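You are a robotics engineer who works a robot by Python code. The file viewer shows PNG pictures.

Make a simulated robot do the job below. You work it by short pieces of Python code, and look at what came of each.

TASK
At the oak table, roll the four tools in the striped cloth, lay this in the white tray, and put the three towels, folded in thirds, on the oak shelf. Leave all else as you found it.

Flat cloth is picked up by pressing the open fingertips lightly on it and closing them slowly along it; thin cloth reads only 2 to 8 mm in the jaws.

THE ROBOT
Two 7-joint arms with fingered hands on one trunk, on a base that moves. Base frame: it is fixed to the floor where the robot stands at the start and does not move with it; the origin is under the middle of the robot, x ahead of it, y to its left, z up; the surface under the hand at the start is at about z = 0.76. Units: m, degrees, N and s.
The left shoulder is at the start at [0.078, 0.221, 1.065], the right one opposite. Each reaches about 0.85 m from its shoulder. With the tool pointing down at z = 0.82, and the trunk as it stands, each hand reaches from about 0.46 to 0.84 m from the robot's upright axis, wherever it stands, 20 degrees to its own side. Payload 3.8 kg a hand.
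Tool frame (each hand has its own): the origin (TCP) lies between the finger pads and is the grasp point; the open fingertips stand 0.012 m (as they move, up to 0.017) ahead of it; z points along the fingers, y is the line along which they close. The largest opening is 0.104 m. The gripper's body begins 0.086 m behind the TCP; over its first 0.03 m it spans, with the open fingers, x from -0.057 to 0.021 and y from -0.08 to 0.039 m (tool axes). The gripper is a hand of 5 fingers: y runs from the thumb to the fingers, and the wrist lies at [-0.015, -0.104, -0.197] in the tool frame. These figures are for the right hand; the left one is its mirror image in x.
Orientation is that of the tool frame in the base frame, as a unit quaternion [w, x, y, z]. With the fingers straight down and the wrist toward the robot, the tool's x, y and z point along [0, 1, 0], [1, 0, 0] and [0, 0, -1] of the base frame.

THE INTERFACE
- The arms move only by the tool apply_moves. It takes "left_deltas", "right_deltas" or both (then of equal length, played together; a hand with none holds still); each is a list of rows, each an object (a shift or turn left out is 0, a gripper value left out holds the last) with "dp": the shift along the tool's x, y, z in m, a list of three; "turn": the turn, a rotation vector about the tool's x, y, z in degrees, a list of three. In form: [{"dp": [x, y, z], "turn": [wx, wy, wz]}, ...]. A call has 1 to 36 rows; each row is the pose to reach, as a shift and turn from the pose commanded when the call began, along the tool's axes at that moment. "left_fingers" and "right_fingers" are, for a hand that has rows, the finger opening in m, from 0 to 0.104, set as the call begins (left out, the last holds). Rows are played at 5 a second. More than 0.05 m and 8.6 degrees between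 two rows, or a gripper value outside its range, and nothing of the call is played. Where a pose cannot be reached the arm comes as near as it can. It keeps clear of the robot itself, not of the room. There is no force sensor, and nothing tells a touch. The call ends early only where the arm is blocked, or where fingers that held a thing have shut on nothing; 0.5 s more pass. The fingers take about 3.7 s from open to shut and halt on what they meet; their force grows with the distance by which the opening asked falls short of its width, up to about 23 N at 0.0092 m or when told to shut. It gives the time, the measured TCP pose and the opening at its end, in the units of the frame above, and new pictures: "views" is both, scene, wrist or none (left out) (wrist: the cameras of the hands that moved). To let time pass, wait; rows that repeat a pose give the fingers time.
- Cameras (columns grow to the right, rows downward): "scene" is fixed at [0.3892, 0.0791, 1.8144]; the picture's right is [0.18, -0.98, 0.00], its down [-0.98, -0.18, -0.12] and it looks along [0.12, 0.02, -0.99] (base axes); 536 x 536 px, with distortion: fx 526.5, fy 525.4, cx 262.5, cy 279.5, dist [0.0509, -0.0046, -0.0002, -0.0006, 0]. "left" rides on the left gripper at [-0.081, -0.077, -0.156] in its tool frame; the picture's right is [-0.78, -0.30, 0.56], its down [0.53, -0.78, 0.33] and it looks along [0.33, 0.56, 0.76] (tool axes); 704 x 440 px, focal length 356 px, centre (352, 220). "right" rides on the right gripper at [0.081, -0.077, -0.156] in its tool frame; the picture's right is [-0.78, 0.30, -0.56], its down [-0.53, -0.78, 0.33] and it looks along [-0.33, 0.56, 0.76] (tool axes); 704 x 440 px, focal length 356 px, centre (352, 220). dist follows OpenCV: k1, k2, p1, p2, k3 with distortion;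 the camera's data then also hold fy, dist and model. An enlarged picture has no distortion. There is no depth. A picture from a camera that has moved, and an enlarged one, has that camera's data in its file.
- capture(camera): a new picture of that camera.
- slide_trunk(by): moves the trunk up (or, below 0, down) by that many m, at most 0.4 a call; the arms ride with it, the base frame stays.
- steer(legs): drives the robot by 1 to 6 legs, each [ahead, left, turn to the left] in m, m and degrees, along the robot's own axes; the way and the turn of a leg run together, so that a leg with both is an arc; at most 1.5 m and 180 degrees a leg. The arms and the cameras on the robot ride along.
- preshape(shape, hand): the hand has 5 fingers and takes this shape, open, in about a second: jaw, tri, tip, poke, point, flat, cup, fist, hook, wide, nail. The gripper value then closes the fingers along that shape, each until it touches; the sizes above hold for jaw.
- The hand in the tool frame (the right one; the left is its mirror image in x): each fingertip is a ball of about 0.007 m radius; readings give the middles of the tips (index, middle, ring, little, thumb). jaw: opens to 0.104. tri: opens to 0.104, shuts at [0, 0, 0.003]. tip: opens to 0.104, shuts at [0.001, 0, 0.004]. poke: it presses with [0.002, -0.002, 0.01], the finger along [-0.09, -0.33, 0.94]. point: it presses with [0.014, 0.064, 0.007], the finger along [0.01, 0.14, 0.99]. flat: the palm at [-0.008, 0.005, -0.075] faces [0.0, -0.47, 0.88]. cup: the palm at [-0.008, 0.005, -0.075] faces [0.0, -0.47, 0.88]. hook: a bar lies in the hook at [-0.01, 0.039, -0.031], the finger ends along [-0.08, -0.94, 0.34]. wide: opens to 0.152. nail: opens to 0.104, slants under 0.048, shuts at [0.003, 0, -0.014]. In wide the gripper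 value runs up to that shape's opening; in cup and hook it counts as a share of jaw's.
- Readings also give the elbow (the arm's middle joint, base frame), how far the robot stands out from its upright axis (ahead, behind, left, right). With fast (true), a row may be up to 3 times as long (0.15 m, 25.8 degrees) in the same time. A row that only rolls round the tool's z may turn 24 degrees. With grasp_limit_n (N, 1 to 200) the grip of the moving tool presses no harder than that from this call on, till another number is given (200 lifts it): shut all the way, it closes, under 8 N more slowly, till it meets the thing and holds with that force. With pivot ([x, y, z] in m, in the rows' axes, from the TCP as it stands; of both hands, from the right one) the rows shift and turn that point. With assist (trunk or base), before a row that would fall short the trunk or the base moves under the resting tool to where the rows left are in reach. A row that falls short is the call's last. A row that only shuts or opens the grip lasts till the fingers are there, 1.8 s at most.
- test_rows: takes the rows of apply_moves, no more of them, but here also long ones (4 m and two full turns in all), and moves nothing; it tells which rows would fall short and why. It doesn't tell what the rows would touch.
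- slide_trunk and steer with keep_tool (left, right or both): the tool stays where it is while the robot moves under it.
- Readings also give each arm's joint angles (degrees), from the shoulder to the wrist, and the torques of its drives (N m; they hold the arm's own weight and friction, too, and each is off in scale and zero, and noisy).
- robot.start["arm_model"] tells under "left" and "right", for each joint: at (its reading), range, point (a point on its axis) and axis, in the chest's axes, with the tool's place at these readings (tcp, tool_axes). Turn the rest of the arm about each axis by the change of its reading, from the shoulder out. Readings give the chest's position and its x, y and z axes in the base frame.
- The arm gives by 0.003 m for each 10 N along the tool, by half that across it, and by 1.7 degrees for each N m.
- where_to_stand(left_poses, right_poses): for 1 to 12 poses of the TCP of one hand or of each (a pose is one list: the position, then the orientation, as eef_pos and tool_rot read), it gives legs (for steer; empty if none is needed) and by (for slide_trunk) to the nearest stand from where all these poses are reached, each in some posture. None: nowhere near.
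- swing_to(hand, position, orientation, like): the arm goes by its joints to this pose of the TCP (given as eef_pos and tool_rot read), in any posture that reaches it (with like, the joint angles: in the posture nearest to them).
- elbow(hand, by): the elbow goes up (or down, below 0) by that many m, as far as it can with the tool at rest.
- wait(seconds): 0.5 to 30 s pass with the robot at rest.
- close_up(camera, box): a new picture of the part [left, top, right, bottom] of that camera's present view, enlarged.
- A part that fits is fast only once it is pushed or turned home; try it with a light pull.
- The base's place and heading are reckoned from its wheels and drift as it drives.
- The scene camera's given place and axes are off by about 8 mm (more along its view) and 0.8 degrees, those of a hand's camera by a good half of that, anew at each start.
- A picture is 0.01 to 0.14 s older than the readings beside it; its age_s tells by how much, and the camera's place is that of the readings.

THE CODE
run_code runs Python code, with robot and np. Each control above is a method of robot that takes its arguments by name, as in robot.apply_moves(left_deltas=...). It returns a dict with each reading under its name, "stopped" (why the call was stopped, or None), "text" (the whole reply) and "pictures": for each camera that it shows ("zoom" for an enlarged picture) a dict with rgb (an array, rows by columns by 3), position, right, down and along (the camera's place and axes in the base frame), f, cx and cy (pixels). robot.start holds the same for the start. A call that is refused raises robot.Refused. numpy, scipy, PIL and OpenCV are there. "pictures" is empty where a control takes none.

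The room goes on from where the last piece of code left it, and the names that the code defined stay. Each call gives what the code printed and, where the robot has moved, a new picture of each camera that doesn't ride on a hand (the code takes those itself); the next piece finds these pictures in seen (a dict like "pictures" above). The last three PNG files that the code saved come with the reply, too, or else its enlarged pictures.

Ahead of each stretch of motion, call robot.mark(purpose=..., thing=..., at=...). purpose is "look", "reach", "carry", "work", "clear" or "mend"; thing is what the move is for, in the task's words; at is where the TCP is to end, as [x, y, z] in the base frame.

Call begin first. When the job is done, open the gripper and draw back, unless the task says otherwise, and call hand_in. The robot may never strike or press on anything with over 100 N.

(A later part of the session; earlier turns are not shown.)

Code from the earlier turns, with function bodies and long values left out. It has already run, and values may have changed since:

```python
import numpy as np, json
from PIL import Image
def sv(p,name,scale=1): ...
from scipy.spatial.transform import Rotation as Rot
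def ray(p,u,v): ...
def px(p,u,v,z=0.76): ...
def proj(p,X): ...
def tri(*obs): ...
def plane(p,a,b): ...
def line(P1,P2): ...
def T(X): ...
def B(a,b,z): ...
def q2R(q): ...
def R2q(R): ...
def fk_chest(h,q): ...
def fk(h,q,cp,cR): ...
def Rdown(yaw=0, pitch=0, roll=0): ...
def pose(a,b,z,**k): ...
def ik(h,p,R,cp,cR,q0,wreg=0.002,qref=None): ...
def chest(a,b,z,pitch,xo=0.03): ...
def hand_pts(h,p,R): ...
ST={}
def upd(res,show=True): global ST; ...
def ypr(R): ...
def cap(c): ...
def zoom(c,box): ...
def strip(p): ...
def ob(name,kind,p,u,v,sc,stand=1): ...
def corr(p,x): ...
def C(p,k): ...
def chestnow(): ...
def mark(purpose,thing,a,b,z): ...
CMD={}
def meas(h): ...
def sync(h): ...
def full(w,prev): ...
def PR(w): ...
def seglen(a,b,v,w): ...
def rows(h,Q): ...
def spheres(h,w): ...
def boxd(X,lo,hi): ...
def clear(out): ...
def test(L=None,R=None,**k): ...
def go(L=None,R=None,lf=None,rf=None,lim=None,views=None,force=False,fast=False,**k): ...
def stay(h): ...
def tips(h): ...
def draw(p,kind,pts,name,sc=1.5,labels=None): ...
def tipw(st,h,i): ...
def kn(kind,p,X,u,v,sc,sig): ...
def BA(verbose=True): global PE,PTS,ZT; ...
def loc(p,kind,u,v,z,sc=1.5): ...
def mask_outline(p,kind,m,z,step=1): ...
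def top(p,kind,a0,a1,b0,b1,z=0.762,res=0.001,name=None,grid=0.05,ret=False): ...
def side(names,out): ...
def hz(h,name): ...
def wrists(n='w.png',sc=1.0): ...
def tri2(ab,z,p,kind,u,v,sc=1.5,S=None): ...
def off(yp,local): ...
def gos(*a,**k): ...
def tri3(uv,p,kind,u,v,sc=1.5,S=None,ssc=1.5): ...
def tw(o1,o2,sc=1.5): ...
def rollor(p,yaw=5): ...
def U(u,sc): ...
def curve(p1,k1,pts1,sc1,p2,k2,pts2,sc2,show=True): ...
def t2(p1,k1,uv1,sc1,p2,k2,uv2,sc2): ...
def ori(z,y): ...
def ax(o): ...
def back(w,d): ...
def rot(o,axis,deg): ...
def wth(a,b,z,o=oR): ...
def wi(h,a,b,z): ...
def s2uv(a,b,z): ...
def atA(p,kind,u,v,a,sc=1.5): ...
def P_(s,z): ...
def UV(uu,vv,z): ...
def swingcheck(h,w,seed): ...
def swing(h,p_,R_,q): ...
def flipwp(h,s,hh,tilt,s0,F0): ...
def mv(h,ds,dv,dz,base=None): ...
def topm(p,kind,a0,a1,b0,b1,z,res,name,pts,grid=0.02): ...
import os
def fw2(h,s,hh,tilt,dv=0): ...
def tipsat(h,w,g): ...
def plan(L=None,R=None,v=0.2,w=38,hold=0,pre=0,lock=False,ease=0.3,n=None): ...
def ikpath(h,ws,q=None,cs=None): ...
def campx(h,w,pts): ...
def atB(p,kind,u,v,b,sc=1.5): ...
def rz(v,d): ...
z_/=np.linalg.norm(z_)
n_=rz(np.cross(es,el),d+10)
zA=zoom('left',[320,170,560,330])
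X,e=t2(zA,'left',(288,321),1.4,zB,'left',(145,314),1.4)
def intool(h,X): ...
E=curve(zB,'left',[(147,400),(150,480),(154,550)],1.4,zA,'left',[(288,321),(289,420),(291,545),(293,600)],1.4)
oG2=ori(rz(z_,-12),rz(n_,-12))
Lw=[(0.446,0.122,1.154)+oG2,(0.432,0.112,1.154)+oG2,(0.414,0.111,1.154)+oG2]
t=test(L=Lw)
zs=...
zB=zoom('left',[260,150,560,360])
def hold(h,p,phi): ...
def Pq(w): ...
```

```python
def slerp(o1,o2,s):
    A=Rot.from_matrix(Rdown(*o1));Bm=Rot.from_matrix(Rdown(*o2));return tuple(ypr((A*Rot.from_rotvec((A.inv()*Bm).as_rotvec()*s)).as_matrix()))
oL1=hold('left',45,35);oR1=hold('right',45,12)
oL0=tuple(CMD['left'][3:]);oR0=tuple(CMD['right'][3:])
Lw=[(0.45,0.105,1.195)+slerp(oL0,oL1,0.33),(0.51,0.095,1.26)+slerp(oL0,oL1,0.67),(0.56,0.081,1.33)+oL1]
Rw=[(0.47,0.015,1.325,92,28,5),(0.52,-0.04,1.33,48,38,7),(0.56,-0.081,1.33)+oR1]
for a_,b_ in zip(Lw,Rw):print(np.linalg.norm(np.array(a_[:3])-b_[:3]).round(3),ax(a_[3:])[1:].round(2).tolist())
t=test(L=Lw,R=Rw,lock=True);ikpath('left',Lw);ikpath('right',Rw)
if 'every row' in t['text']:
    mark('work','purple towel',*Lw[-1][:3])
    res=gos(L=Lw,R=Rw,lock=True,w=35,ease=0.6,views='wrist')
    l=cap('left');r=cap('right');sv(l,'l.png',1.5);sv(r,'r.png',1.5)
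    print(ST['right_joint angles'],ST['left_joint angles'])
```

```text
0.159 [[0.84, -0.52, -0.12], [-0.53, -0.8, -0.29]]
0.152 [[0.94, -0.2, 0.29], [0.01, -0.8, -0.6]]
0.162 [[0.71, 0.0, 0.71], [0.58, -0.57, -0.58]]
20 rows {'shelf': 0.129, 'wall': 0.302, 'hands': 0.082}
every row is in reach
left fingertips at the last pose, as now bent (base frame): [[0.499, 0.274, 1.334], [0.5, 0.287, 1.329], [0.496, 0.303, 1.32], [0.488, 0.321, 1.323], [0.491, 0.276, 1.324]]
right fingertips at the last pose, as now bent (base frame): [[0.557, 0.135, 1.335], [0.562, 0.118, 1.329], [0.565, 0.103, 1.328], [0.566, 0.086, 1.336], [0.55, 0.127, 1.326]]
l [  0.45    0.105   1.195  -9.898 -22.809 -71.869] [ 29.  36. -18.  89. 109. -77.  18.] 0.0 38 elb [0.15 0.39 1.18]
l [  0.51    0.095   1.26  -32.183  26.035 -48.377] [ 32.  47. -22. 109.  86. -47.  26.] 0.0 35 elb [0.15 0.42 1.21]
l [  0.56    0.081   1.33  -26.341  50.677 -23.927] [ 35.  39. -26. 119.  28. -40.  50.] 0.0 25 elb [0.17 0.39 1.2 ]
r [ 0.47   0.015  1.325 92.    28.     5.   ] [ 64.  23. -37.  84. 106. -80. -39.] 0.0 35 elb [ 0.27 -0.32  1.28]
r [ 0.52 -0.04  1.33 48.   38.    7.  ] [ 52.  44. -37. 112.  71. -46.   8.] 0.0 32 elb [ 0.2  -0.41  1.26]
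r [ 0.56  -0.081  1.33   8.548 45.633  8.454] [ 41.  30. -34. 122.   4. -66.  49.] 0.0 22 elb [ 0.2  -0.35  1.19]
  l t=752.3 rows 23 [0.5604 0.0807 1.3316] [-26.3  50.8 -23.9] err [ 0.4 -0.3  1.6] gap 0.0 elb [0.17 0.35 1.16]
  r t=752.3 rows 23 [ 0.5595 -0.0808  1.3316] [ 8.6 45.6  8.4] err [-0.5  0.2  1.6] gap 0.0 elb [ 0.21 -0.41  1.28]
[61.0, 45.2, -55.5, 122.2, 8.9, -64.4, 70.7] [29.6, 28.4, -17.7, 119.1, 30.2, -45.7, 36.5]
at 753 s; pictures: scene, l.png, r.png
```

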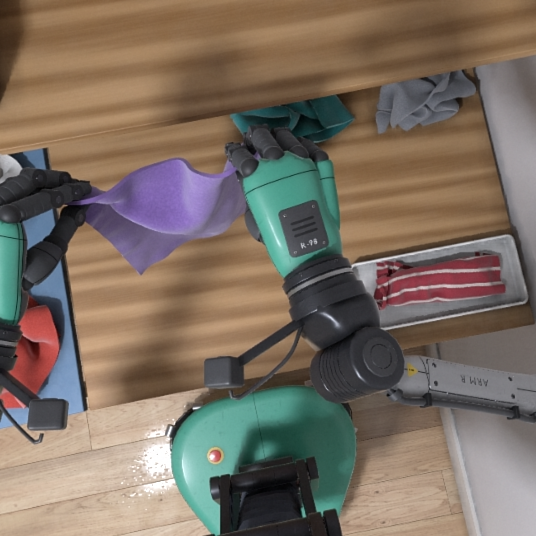

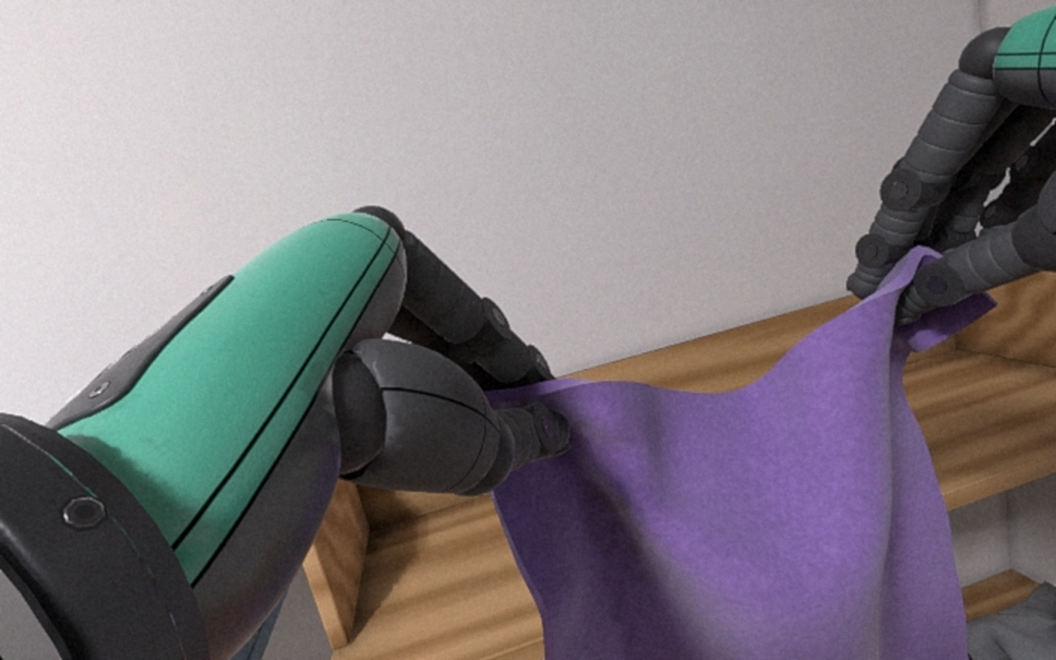

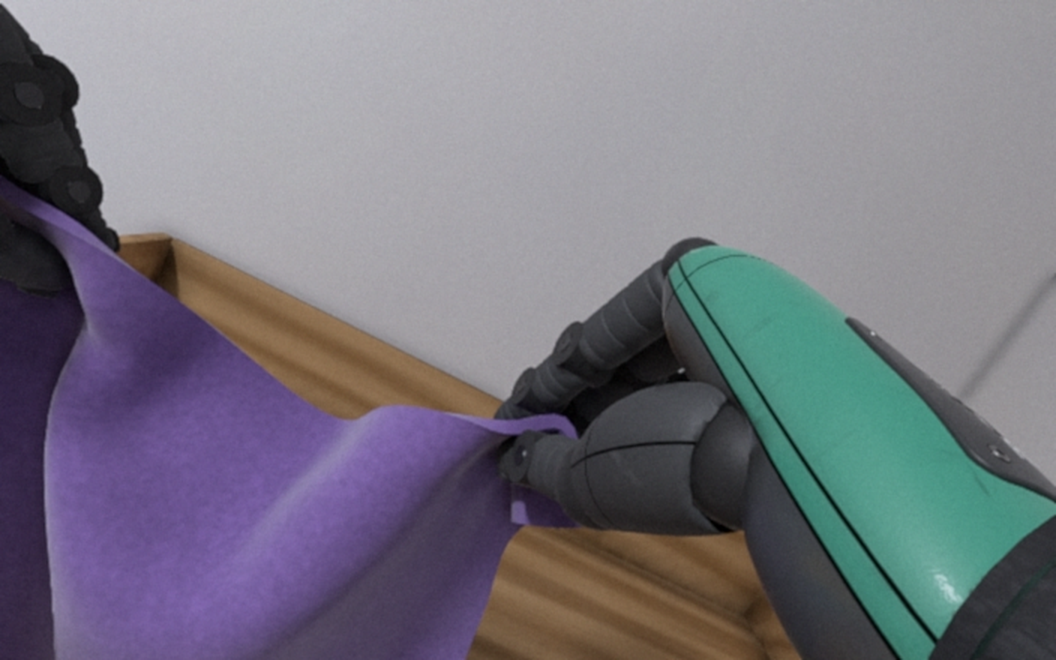

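```python
zs=zoom('scene',[150,360,380,536]);sv(zs,'zs.png',1.6)
s0=cap('scene')
for zz_ in (0.3,0.5,0.75,0.9,1.1): print(zz_,loc(s0,'scene',265,460,zz_,1).round(3),loc(s0,'scene',262,386,zz_,1).round(3))
cp,cR=chestnow();print(T(cp))
def reach(h,w,da,db=0,dz=0,q=None):
    q,e,m,P=ik(h,*PR(w),cp+B(da,db,dz),cR,np.array(ST[h+'_joint angles']) if q is None else q);return (round(e,3),round(m))
for da in (0,0.05,0.1,0.15):
    for bc in (0.0,0.12,-0.14,-0.38):
        o=[]
        for a_,z__,p_ in [(0.86,1.50,70),(0.74,1.37,55),(0.87,1.25,55),(0.75,1.135,45)]:
            o.append((reach('left',(a_,bc+0.09,z__)+hold('left',p_,35),da),reach('right',(a_,bc-0.09,z__)+hold('right',p_,15),da)))
        print(da,bc,[[tuple(float(y) for y in x) for x in p] for p in o])
```

```text
0.3 [0.049 0.007 0.3  ] [ 0.25  -0.027  0.3  ]
0.5 [ 0.094 -0.003  0.5  ] [ 0.267 -0.032  0.5  ]
0.75 [ 0.149 -0.015  0.75 ] [ 0.29  -0.039  0.75 ]
0.9 [ 0.182 -0.022  0.9  ] [ 0.303 -0.043  0.9  ]
1.1 [ 0.226 -0.032  1.1  ] [ 0.321 -0.048  1.1  ]
[-0.0294  0.0002  1.3731]
0 0.0 [[(0.074, 7.0), (0.029, 5.0)], [(0.0, 47.0), (0.0, 41.0)], [(0.102, 14.0), (0.04, 4.0)], [(0.0, 45.0), (0.0, 34.0)]]
0 0.12 [[(0.07, 8.0), (0.054, 8.0)], [(0.0, 46.0), (0.0, 27.0)], [(0.093, 0.0), (0.068, 6.0)], [(0.0, 37.0), (0.0, 21.0)]]
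0 -0.14 [[(0.101, 6.0), (0.049, 4.0)], [(0.0, 28.0), (0.0, 60.0)], [(0.123, 5.0), (0.061, 6.0)], [(0.0, 23.0), (0.0, 55.0)]]
0 -0.38 [[(0.384, 0.0), (0.123, 6.0)], [(0.206, 0.0), (0.0, 35.0)], [(0.404, 0.0), (0.129, 19.0)], [(0.387, 0.0), (0.027, 4.0)]]
0.05 0.0 [[(0.002, 9.0), (0.0, 28.0)], [(0.0, 51.0), (0.0, 46.0)], [(0.02, 6.0), (0.0, 25.0)], [(0.0, 53.0), (0.0, 40.0)]]
0.05 0.12 [[(0.017, 18.0), (0.002, 9.0)], [(0.0, 59.0), (0.0, 31.0)], [(0.031, 6.0), (0.015, 6.0)], [(0.0, 62.0), (0.0, 27.0)]]
0.05 -0.14 [[(0.03, 12.0), (0.0, 39.0)], [(0.0, 32.0), (0.0, 52.0)], [(0.034, 0.0), (0.0, 31.0)], [(0.0, 26.0), (0.0, 60.0)]]
0.05 -0.38 [[(0.336, 1.0), (0.06, 12.0)], [(0.111, 0.0), (0.0, 59.0)], [(0.362, 1.0), (0.071, 0.0)], [(0.319, 0.0), (0.0, 36.0)]]
0.1 0.0 [[(0.0, 51.0), (0.0, 36.0)], [(0.0, 44.0), (0.0, 39.0)], [(0.0, 47.0), (0.0, 34.0)], [(0.0, 53.0), (0.0, 45.0)]]
0.1 0.12 [[(0.0, 36.0), (0.0, 23.0)], [(0.0, 48.0), (0.0, 34.0)], [(0.0, 42.0), (0.0, 21.0)], [(0.0, 64.0), (0.0, 31.0)]]
0.1 -0.14 [[(0.0, 26.0), (0.0, 56.0)], [(0.0, 35.0), (0.0, 39.0)], [(0.0, 24.0), (0.0, 55.0)], [(0.0, 29.0), (0.0, 53.0)]]
0.1 -0.38 [[(0.303, 0.0), (0.01, 13.0)], [(0.0, 7.0), (0.0, 67.0)], [(0.312, 0.0), (0.02, 4.0)], [(0.155, 0.0), (0.0, 58.0)]]
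0.15 0.0 [[(0.0, 51.0), (0.0, 41.0)], [(0.0, 31.0), (0.0, 27.0)], [(0.0, 53.0), (0.0, 40.0)], [(0.0, 47.0), (0.0, 40.0)]]
0.15 0.12 [[(0.0, 47.0), (0.0, 28.0)], [(0.0, 35.0), (0.0, 36.0)], [(0.0, 65.0), (0.0, 27.0)], [(0.0, 51.0), (0.0, 35.0)]]
0.15 -0.14 [[(0.0, 28.0), (0.0, 61.0)], [(0.0, 37.0), (0.0, 27.0)], [(0.0, 27.0), (0.0, 60.0)], [(0.0, 31.0), (0.0, 41.0)]]
0.15 -0.38 [[(0.204, 0.0), (0.0, 47.0)], [(0.0, 11.0), (0.0, 55.0)], [(0.247, 0.0), (0.0, 42.0)], [(0.0, 5.0), (0.0, 69.0)]]
at 756 s; pictures: zs.png
```

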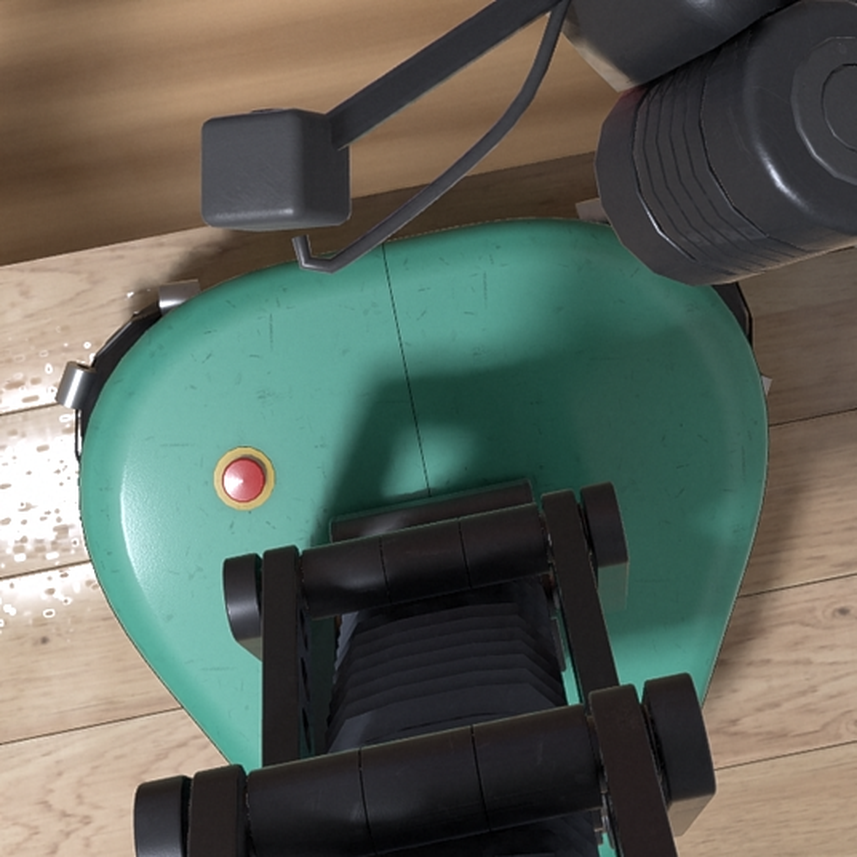

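```python
for a_ in (0.78,0.81,0.84,0.87,0.90,0.93):
    Lp=[Pq((a_,0.09,1.30)+hold('left',60,30))];Rp=[Pq((a_,-0.09,1.30)+hold('right',60,15))]
    print(a_,robot.where_to_stand(left_poses=Lp,right_poses=Rp)['text'].replace('\n',' '))
for a_,z__,p_ in [(0.87,1.51,60),(0.74,1.37,50),(0.87,1.25,45),(0.75,1.135,45),(0.84,1.50,75)]:
    Lp=[Pq((a_,0.09,z__)+hold('left',p_,30))];Rp=[Pq((a_,-0.09,z__)+hold('right',p_,15))]
    print(a_,z__,robot.where_to_stand(left_poses=Lp,right_poses=Rp)['text'].replace('\n',' '))
print(ST['text'])
```

```text
0.78 legs: [[0.075, 0.0, 0.0]] by: -0.1
0.81 legs: [[0.15, -0.075, 0.0]] by: -0.3
0.84 legs: [[0.15, -0.075, 0.0]] by: -0.3
0.87 legs: [[0.15, -0.075, 0.0]] by: -0.3
0.9 legs: [[0.15, -0.075, 0.0]] by: -0.3
0.93 legs: [[0.15, -0.075, 0.0]] by: -0.3
0.87 1.51 legs: None by: None
0.74 1.37 legs: [[0.075, 0.0, 0.0]] by: 0.0
0.87 1.25 legs: [[0.15, -0.075, 0.0]] by: -0.3
0.75 1.135 legs: [[0.075, 0.0, 0.0]] by: -0.1
0.84 1.5 legs: [[0.075, 0.0, 0.0]] by: 0.0
time_s: 752.3
left_eef_pos: [0.4933, 0.2779, 1.3316]
left_tool_rot: [0.436, 0.592, 0.662, 0.145]
left_finger_gap: 0.0
left_shape: jaw
left_fingertips: [[-0.0047, 0.0047, 0.0049], [0.0104, 0.0056, 0.0056], [0.0282, 0.0, 0.0009], [0.0432, 0.0023, -0.0119], [0.0011, -0.0072, 0.0038]]
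left_joint angles: [29.6, 28.4, -17.7, 119.1, 30.2, -45.7, 36.5]
left_joint torques: [13.57, 2.43, 5.78, 4.07, -0.11, 1.62, -0.05]
left_elbow: [0.027, 0.3869, 1.1599]
right_eef_pos: [0.5508, 0.127, 1.3316]
right_tool_rot: [0.135, 0.486, 0.781, 0.368]
right_finger_gap: 0.0
right_shape: jaw
right_fingertips: [[0.0051, 0.0073, 0.0038], [-0.013, 0.0037, 0.0056], [-0.0284, 0.0003, 0.0002], [-0.0416, 0.0026, -0.0123], [-0.001, -0.0044, 0.0045]]
right_joint angles: [61.0, 45.2, -55.5, 122.2, 8.9, -64.4, 70.7]
right_joint torques: [13.59, 1.29, 7.87, 2.05, -0.77, 0.57, -0.05]
right_elbow: [0.346, -0.3081, 1.2799]
left joints allow a turn about the tool's z of: [30.0, -100.0]
right joints allow a turn about the tool's z of: [70.0, -50.0]
trunk travel left (down, up): [-0.443, 0.013]
robot x, y, heading: [-0.0022, 0.0019, 21.0]
stands out: [0.58, 0.36, 0.42, 0.48]
chest position: [-0.0275, -0.0104, 1.3731]
chest axes: [[0.9343, 0.3566, -0.0011], [-0.3566, 0.9343, -0.0001], [0.001, 0.0005, 1.0]]
at 758 s; pictures: scene
```

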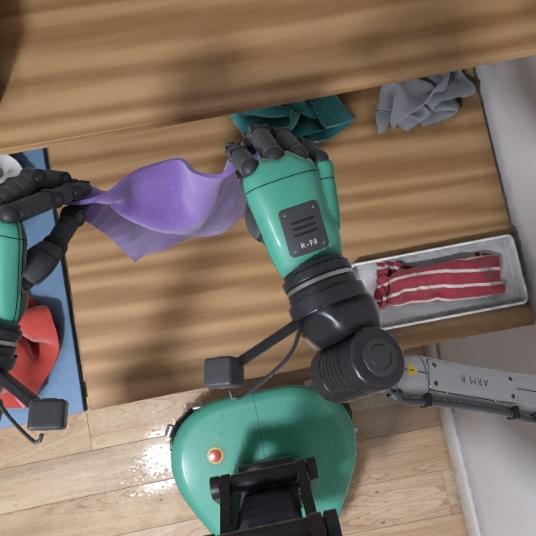

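```python
l=cap('left');r=cap('right');s0=cap('scene')
top(l,'left',0.66,0.98,-0.65,0.35,z=1.108,res=0.001,name='t1.png',grid=0.05)
top(r,'right',0.66,0.98,-0.65,0.35,z=1.104,res=0.001,name='t2.png',grid=0.05)
top(s0,'scene',0.66,0.98,-0.65,0.35,z=1.105,res=0.001,name='t3.png',grid=0.05)
im=Image.new('RGB',(1000,970))
for i,n_ in enumerate(['t1.png','t2.png','t3.png']): im.paste(Image.open(n_),(0,i*323));os.remove(n_)
im.save('cmp.png');sv(l,'l.png',1.5);sv(r,'r.png',1.5)
```

```text
at 758 s; pictures: cmp.png, l.png, r.png
```

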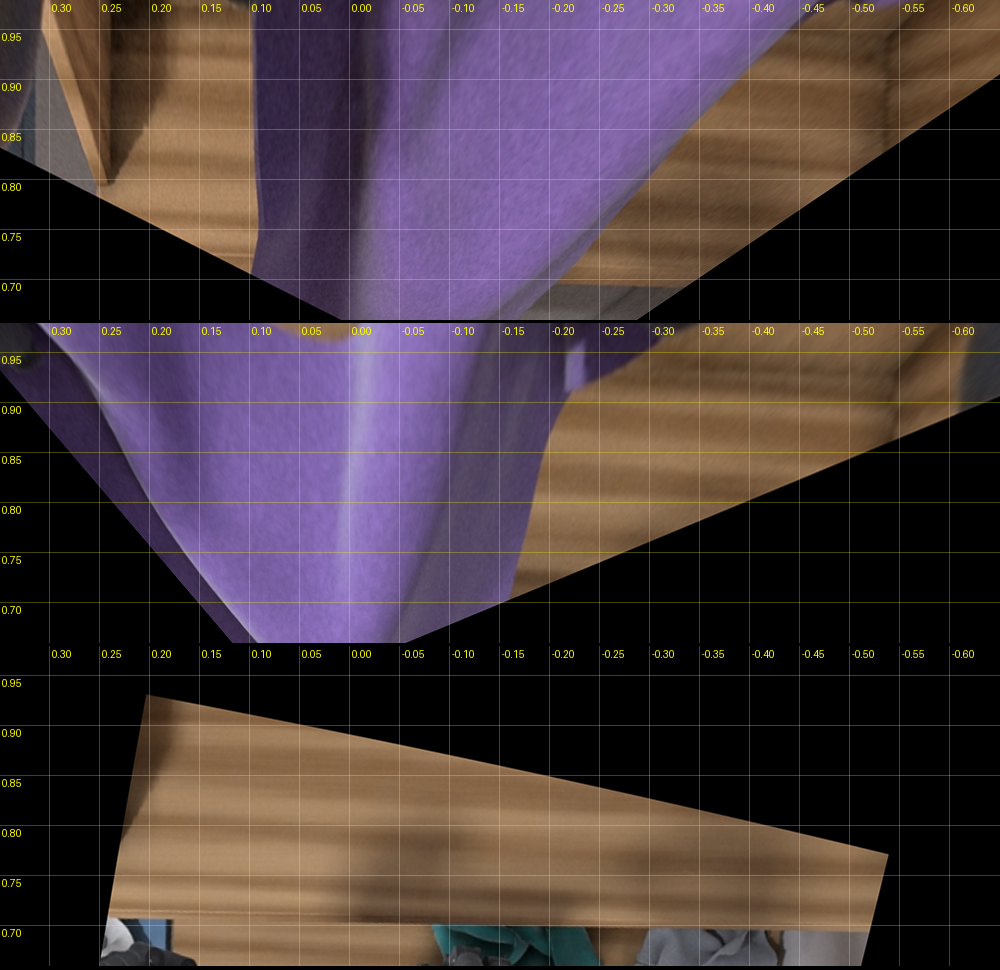

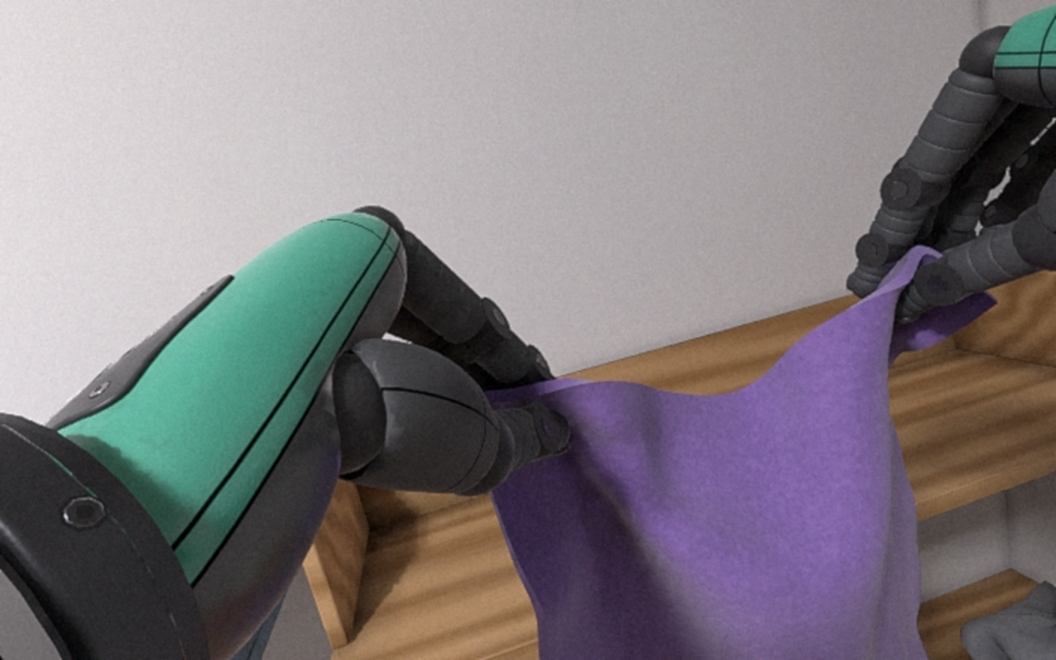

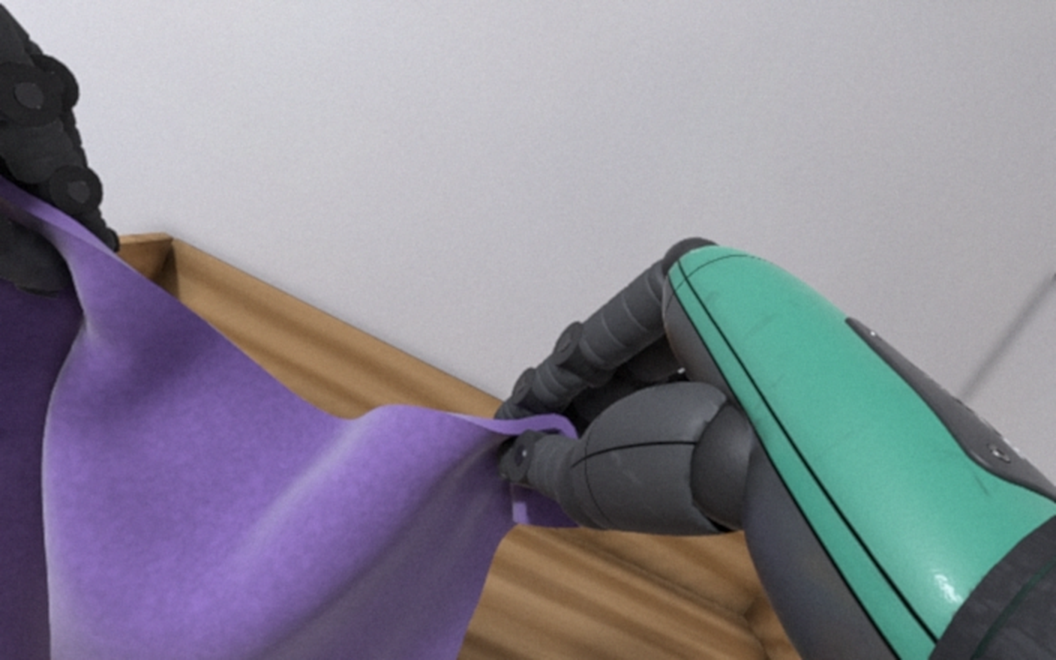

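```python
zl=zoom('left',[590,190,704,300]);zr=zoom('right',[440,340,560,440]);sv(zl,'zl.png',1.2);sv(zr,'zr.png',1.2)
print(t2(l,'left',(955,349),1.5,r,'right',(745,612),1.5))
for zz_ in (1.085,1.105,1.125):
    print(zz_,'front edge: left',loc(l,'left',990,492,zz_).round(3),'scene',loc(s0,'scene',350,90,zz_,1).round(3),'| bracket foot',loc(l,'left',348,645,zz_).round(3),loc(l,'left',369,525,zz_).round(3))
zl2=zoom('left',[560,290,704,400]);sv(zl2,'zl2.png',1.2)
```

```text
(array([ 1.0167, -0.6224,  1.0658]), 0.0034)
1.085 front edge: left [ 0.723 -0.306  1.085] scene [ 0.71  -0.261  1.085] | bracket foot [0.827 0.252 1.085] [1.039 0.251 1.085]
1.105 front edge: left [ 0.701 -0.279  1.105] scene [ 0.701 -0.255  1.105] | bracket foot [0.798 0.243 1.105] [0.996 0.242 1.105]
1.125 front edge: left [ 0.679 -0.252  1.125] scene [ 0.692 -0.25   1.125] | bracket foot [0.769 0.233 1.125] [0.954 0.232 1.125]
at 758 s; pictures: zl.png, zr.png, zl2.png
```

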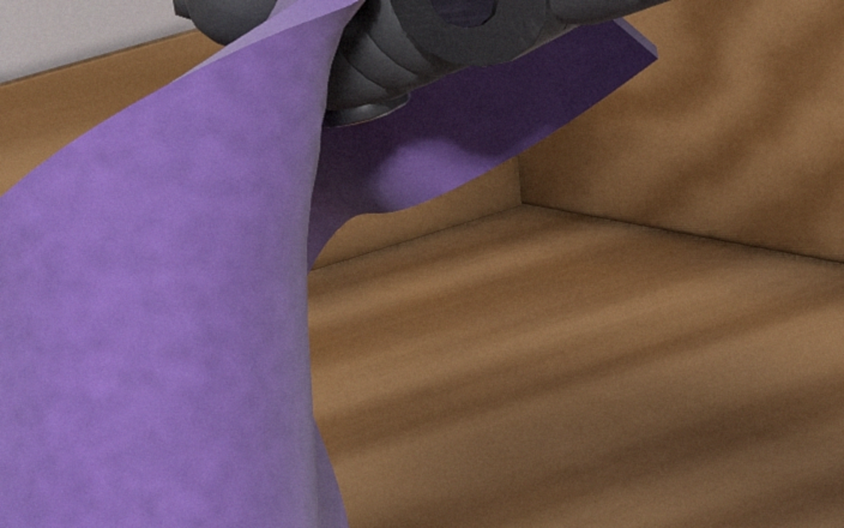

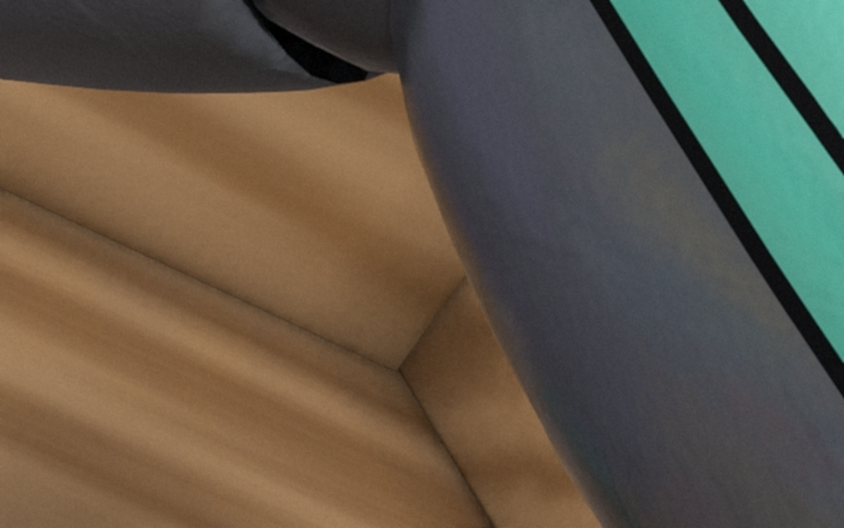

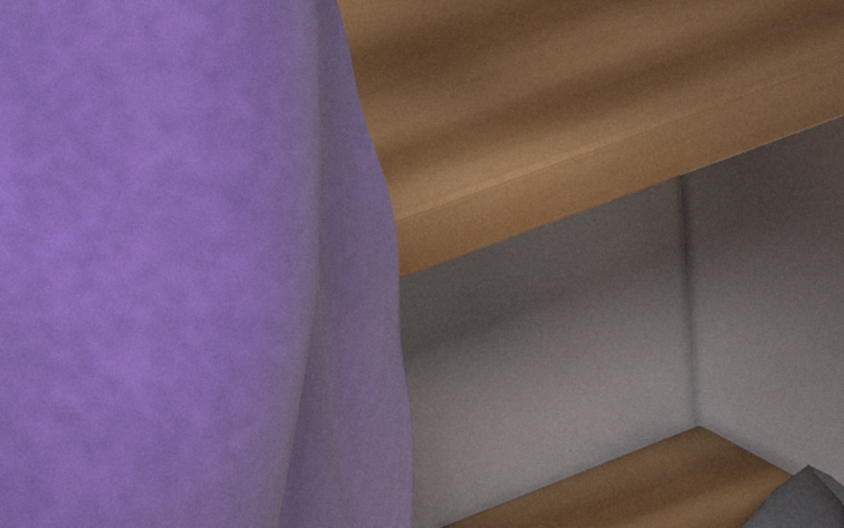

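```python
lS1=l;zf1=zoom('left',[180,330,280,440])
Lw=[(0.64,0.13,1.56)+hold('left',62,30)];Rw=[(0.64,-0.049,1.56)+hold('right',62,12)]
t=test(L=Lw,R=Rw,lock=True);ikpath('left',Lw);ikpath('right',Rw)
if 'every row' in t['text']:
    mark('carry','purple towel',0.84,0.16,1.54)
    res=gos(L=Lw,R=Rw,lock=True,v=0.15,ease=0.7,views='wrist')
    l=cap('left');r=cap('right');sv(l,'l.png',1.5);sv(r,'r.png',1.5);sv(zf1,'zf1.png',1.2)
```

```text
8 rows {'shelf': 0.218, 'wall': 0.242, 'hands': 0.082}
every row is in reach
left fingertips at the last pose, as now bent (base frame): [[0.556, 0.349, 1.565], [0.557, 0.362, 1.562], [0.553, 0.38, 1.555], [0.544, 0.397, 1.558], [0.55, 0.352, 1.554]]
right fingertips at the last pose, as now bent (base frame): [[0.618, 0.194, 1.567], [0.626, 0.178, 1.561], [0.629, 0.162, 1.56], [0.628, 0.145, 1.566], [0.615, 0.186, 1.556]]
l [  0.64    0.13    1.56  -27.011  65.275 -13.576] [ 68.  31. -26.  94.  41. -40.  29.] 0.0 50 elb [0.26 0.36 1.3 ]
r [ 0.64  -0.049  1.56  10.629 62.521  5.601] [ 75.  17. -37.  94.   6. -58.  45.] 0.0 40 elb [ 0.29 -0.29  1.32]
  l t=761.0 rows 12 [0.6401 0.1305 1.562 ] [-26.9  65.3 -13.5] err [0.1 0.5 2. ] gap 0.0 elb [0.27 0.34 1.29]
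  r t=761.0 rows 12 [ 0.6394 -0.0487  1.5617] [10.9 62.3  5.5] err [-0.6  0.3  1.7] gap 0.0 elb [ 0.28 -0.33  1.37]
at 761 s; pictures: scene, l.png, r.png, zf1.png
```

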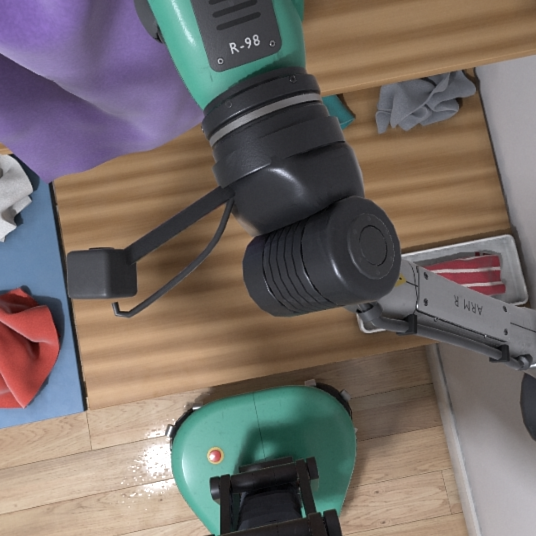

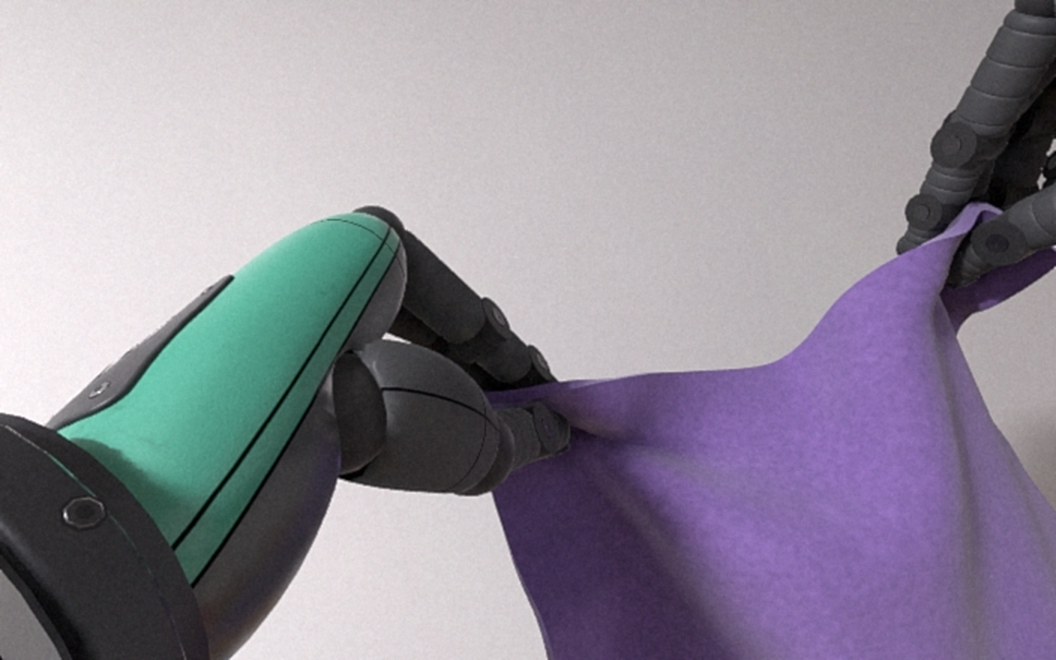

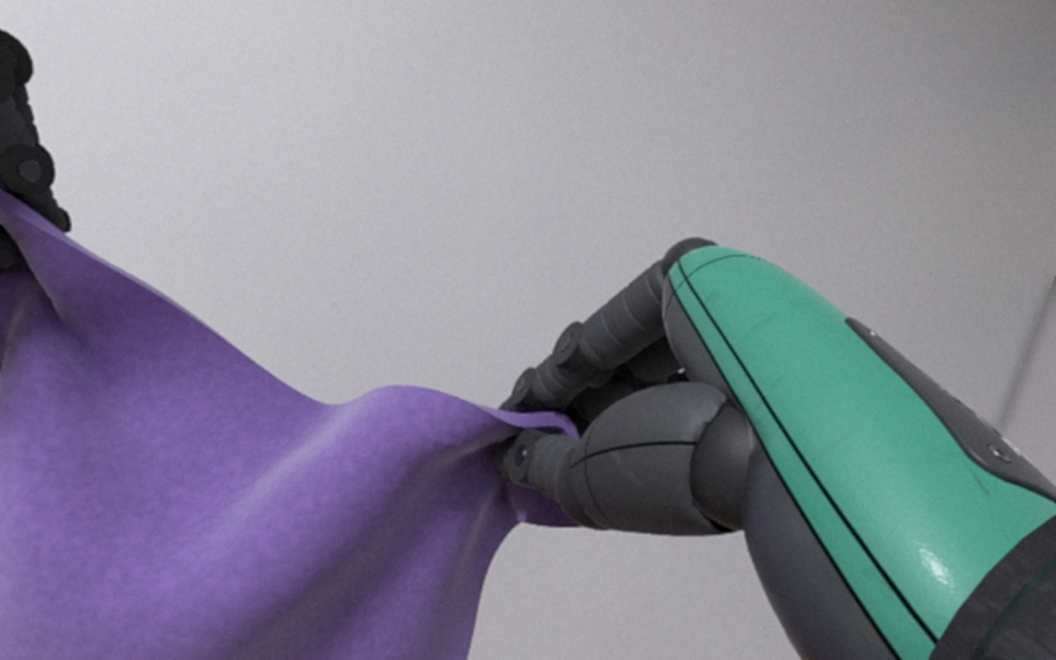

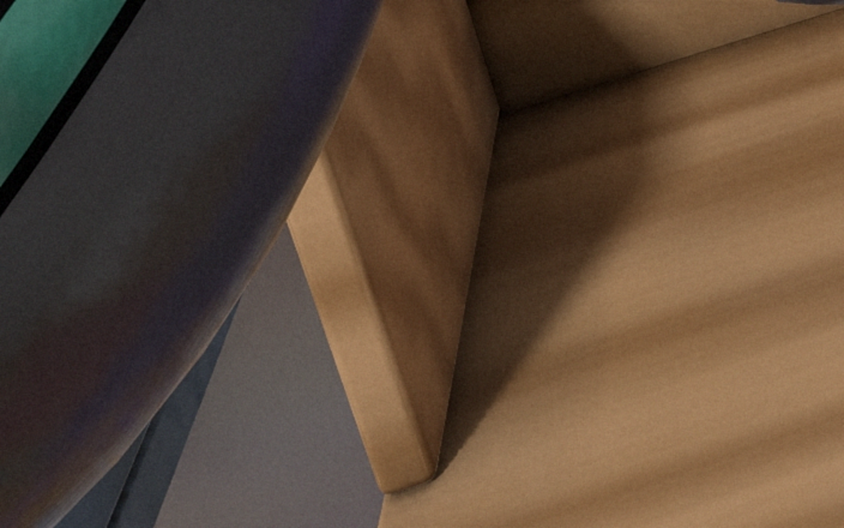

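```python
sA=zoom('scene',[0,40,230,270]);mA=(meas('left')[:3]+meas('right')[:3])/2;sv(sA,'sA.png',1.4)
mark('carry','purple towel',0.74,0.09,1.56)
res=robot.steer(legs=[[0.10,-0.04,0]]);upd(res);sync('left');sync('right')
print(res['robot x, y, heading'],T(res['chest position']))
sB=zoom('scene',[0,0,230,230]);mB=(meas('left')[:3]+meas('right')[:3])/2;sv(sB,'sB.png',1.4);print(mA,mB)
```

```text
t 764.7 stopped None
  left T [0.7407 0.0897 1.5605] ypr [-26.9  65.1 -13.7] gap 0.0 q [65.3, 25.7, -19.4, 93.6, 39.9, -43.9, 23.0] elb [0.37 0.3  1.29]
  right T [ 0.7399 -0.0893  1.5614] ypr [10.9 62.3  5.5] gap 0.0 q [85.1, 26.6, -52.0, 93.7, 11.5, -56.0, 58.3] elb [ 0.38 -0.37  1.37]
[0.1076, -0.0008, 20.9] [ 0.0709 -0.0401  1.3738]
[0.6397 0.0409 1.5619] [0.7403 0.0002 1.561 ]
at 765 s; pictures: scene, sA.png, sB.png
```

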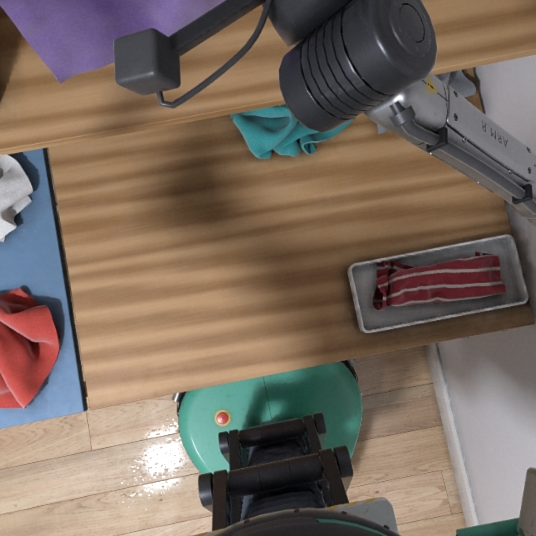

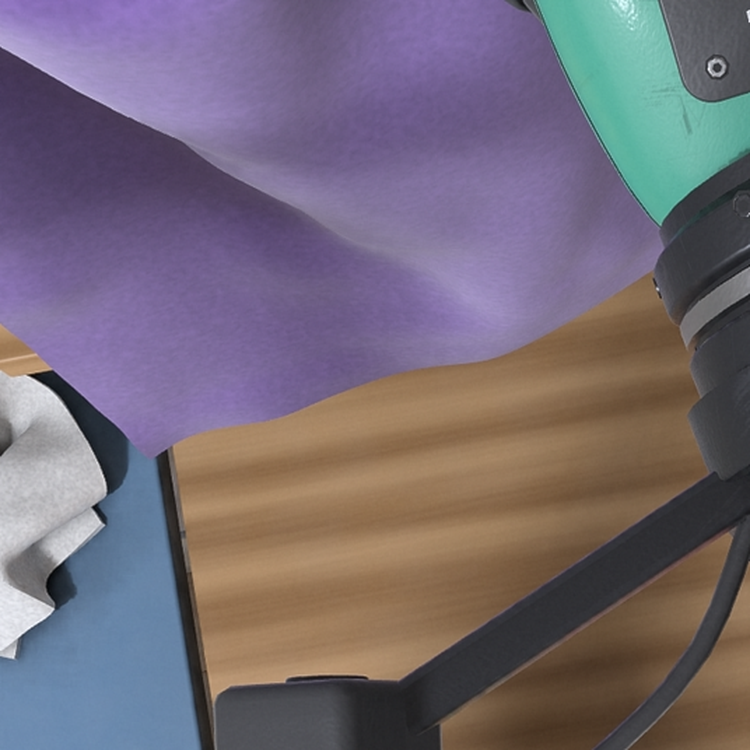

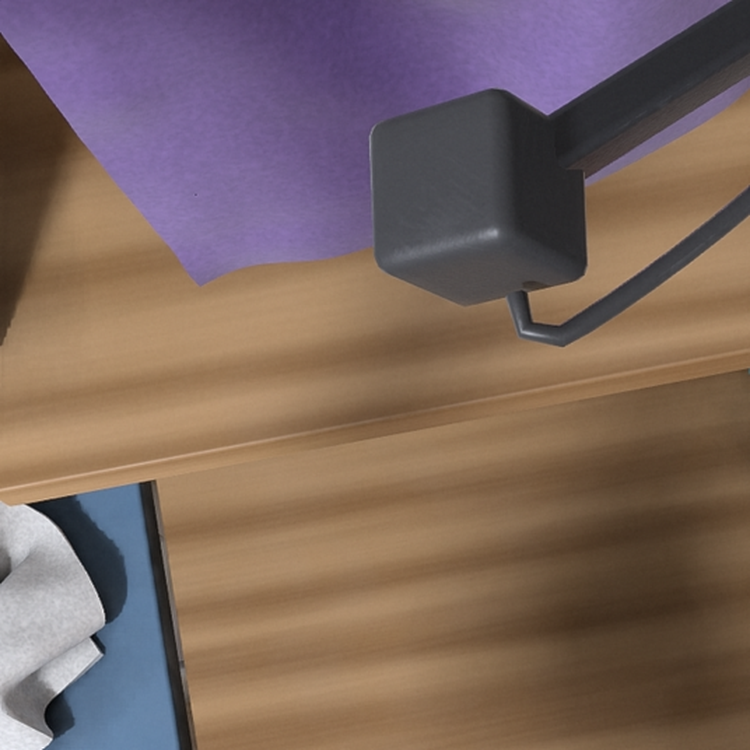

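```python
sB=zoom('scene',[0,0,230,230]);sv(sB,'sB.png',1.4)
for zz_ in (1.13,1.15,1.17,1.19,1.21):
    a1=loc(sA,'scene',152,457,zz_,1.4);b1=loc(sB,'scene',201,286,zz_,1.4);print(zz_,a1.round(3),b1.round(3),(b1-a1)[:2].round(4),(mB-mA)[:2].round(4))
top(sA,'scene',0.56,0.76,-0.15,0.25,z=1.16,res=0.0005,name='t1.png',grid=0.02)
```

```text
1.13 [0.651 0.177 1.13 ] [0.774 0.135 1.13 ] [ 0.123  -0.0419] [ 0.1005 -0.0407]
1.15 [0.643 0.17  1.15 ] [0.763 0.13  1.15 ] [ 0.1194 -0.0407] [ 0.1005 -0.0407]
1.17 [0.636 0.163 1.17 ] [0.752 0.124 1.17 ] [ 0.1159 -0.0395] [ 0.1005 -0.0407]
1.19 [0.628 0.156 1.19 ] [0.74  0.118 1.19 ] [ 0.1123 -0.0383] [ 0.1005 -0.0407]
1.21 [0.62  0.149 1.21 ] [0.729 0.112 1.21 ] [ 0.1088 -0.0371] [ 0.1005 -0.0407]
at 768 s; pictures: sB.png, t1.png
```

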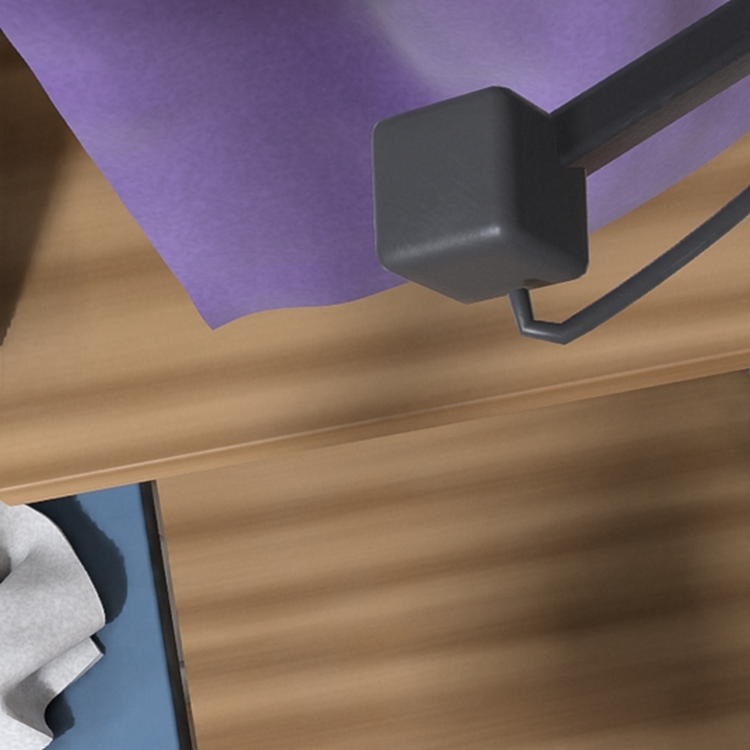

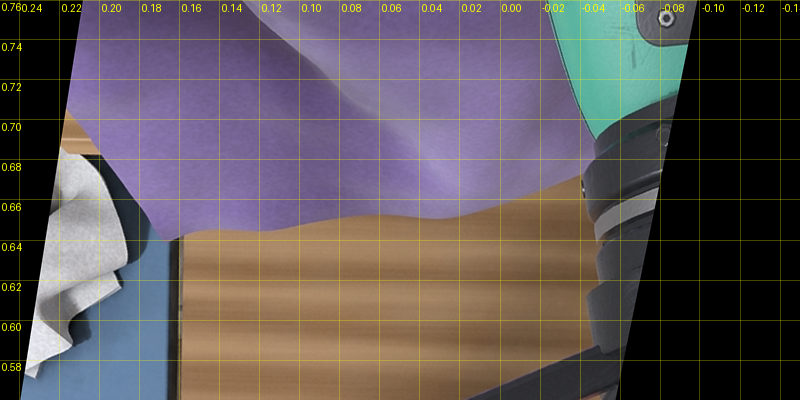

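```python
def corner(p):
    im=p['rgb'].astype(int);m=(im[...,2]>im[...,1]+20)&(im[...,0]>im[...,1]+5)&(im[...,2]>im[...,0])
    m[360:]=False;m[:,300:]=False
    ys,xs=np.nonzero(m);k=np.argmax(ys-0.2*xs);return xs[k],ys[k]
out=[]
for i in range(8):
    rr=robot.close_up(camera='scene',box=[0,0,230,230]);p=rr['pictures']['zoom'];c_=corner(p);out.append(c_);print(rr.get('time_s'),c_[0]*1.4,c_[1]*1.4)
cm=np.mean(out,0)*1.4
for zz_ in (1.13,1.15,1.17,1.19):
    a1=loc(sA,'scene',152,457,zz_,1.4);b1=loc(p,'scene',*cm,zz_,1.4);print(zz_,a1.round(3),b1.round(3),(b1-a1)[:2].round(4),(mB-mA)[:2].round(4))
sv(p,'sB.png',1.4)
```

```text
None 214.2 317.79999999999995
None 214.2 317.79999999999995
None 214.2 317.79999999999995
None 214.2 317.79999999999995
None 214.2 317.79999999999995
None 214.2 317.79999999999995
None 214.2 317.79999999999995
None 214.2 317.79999999999995
1.13 [0.651 0.177 1.13 ] [0.759 0.132 1.13 ] [ 0.1081 -0.045 ] [ 0.1005 -0.0407]
1.15 [0.643 0.17  1.15 ] [0.748 0.127 1.15 ] [ 0.105  -0.0437] [ 0.1005 -0.0407]
1.17 [0.636 0.163 1.17 ] [0.738 0.121 1.17 ] [ 0.1019 -0.0424] [ 0.1005 -0.0407]
1.19 [0.628 0.156 1.19 ] [0.727 0.115 1.19 ] [ 0.0987 -0.0411] [ 0.1005 -0.0407]
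at 770 s; pictures: sB.png
```

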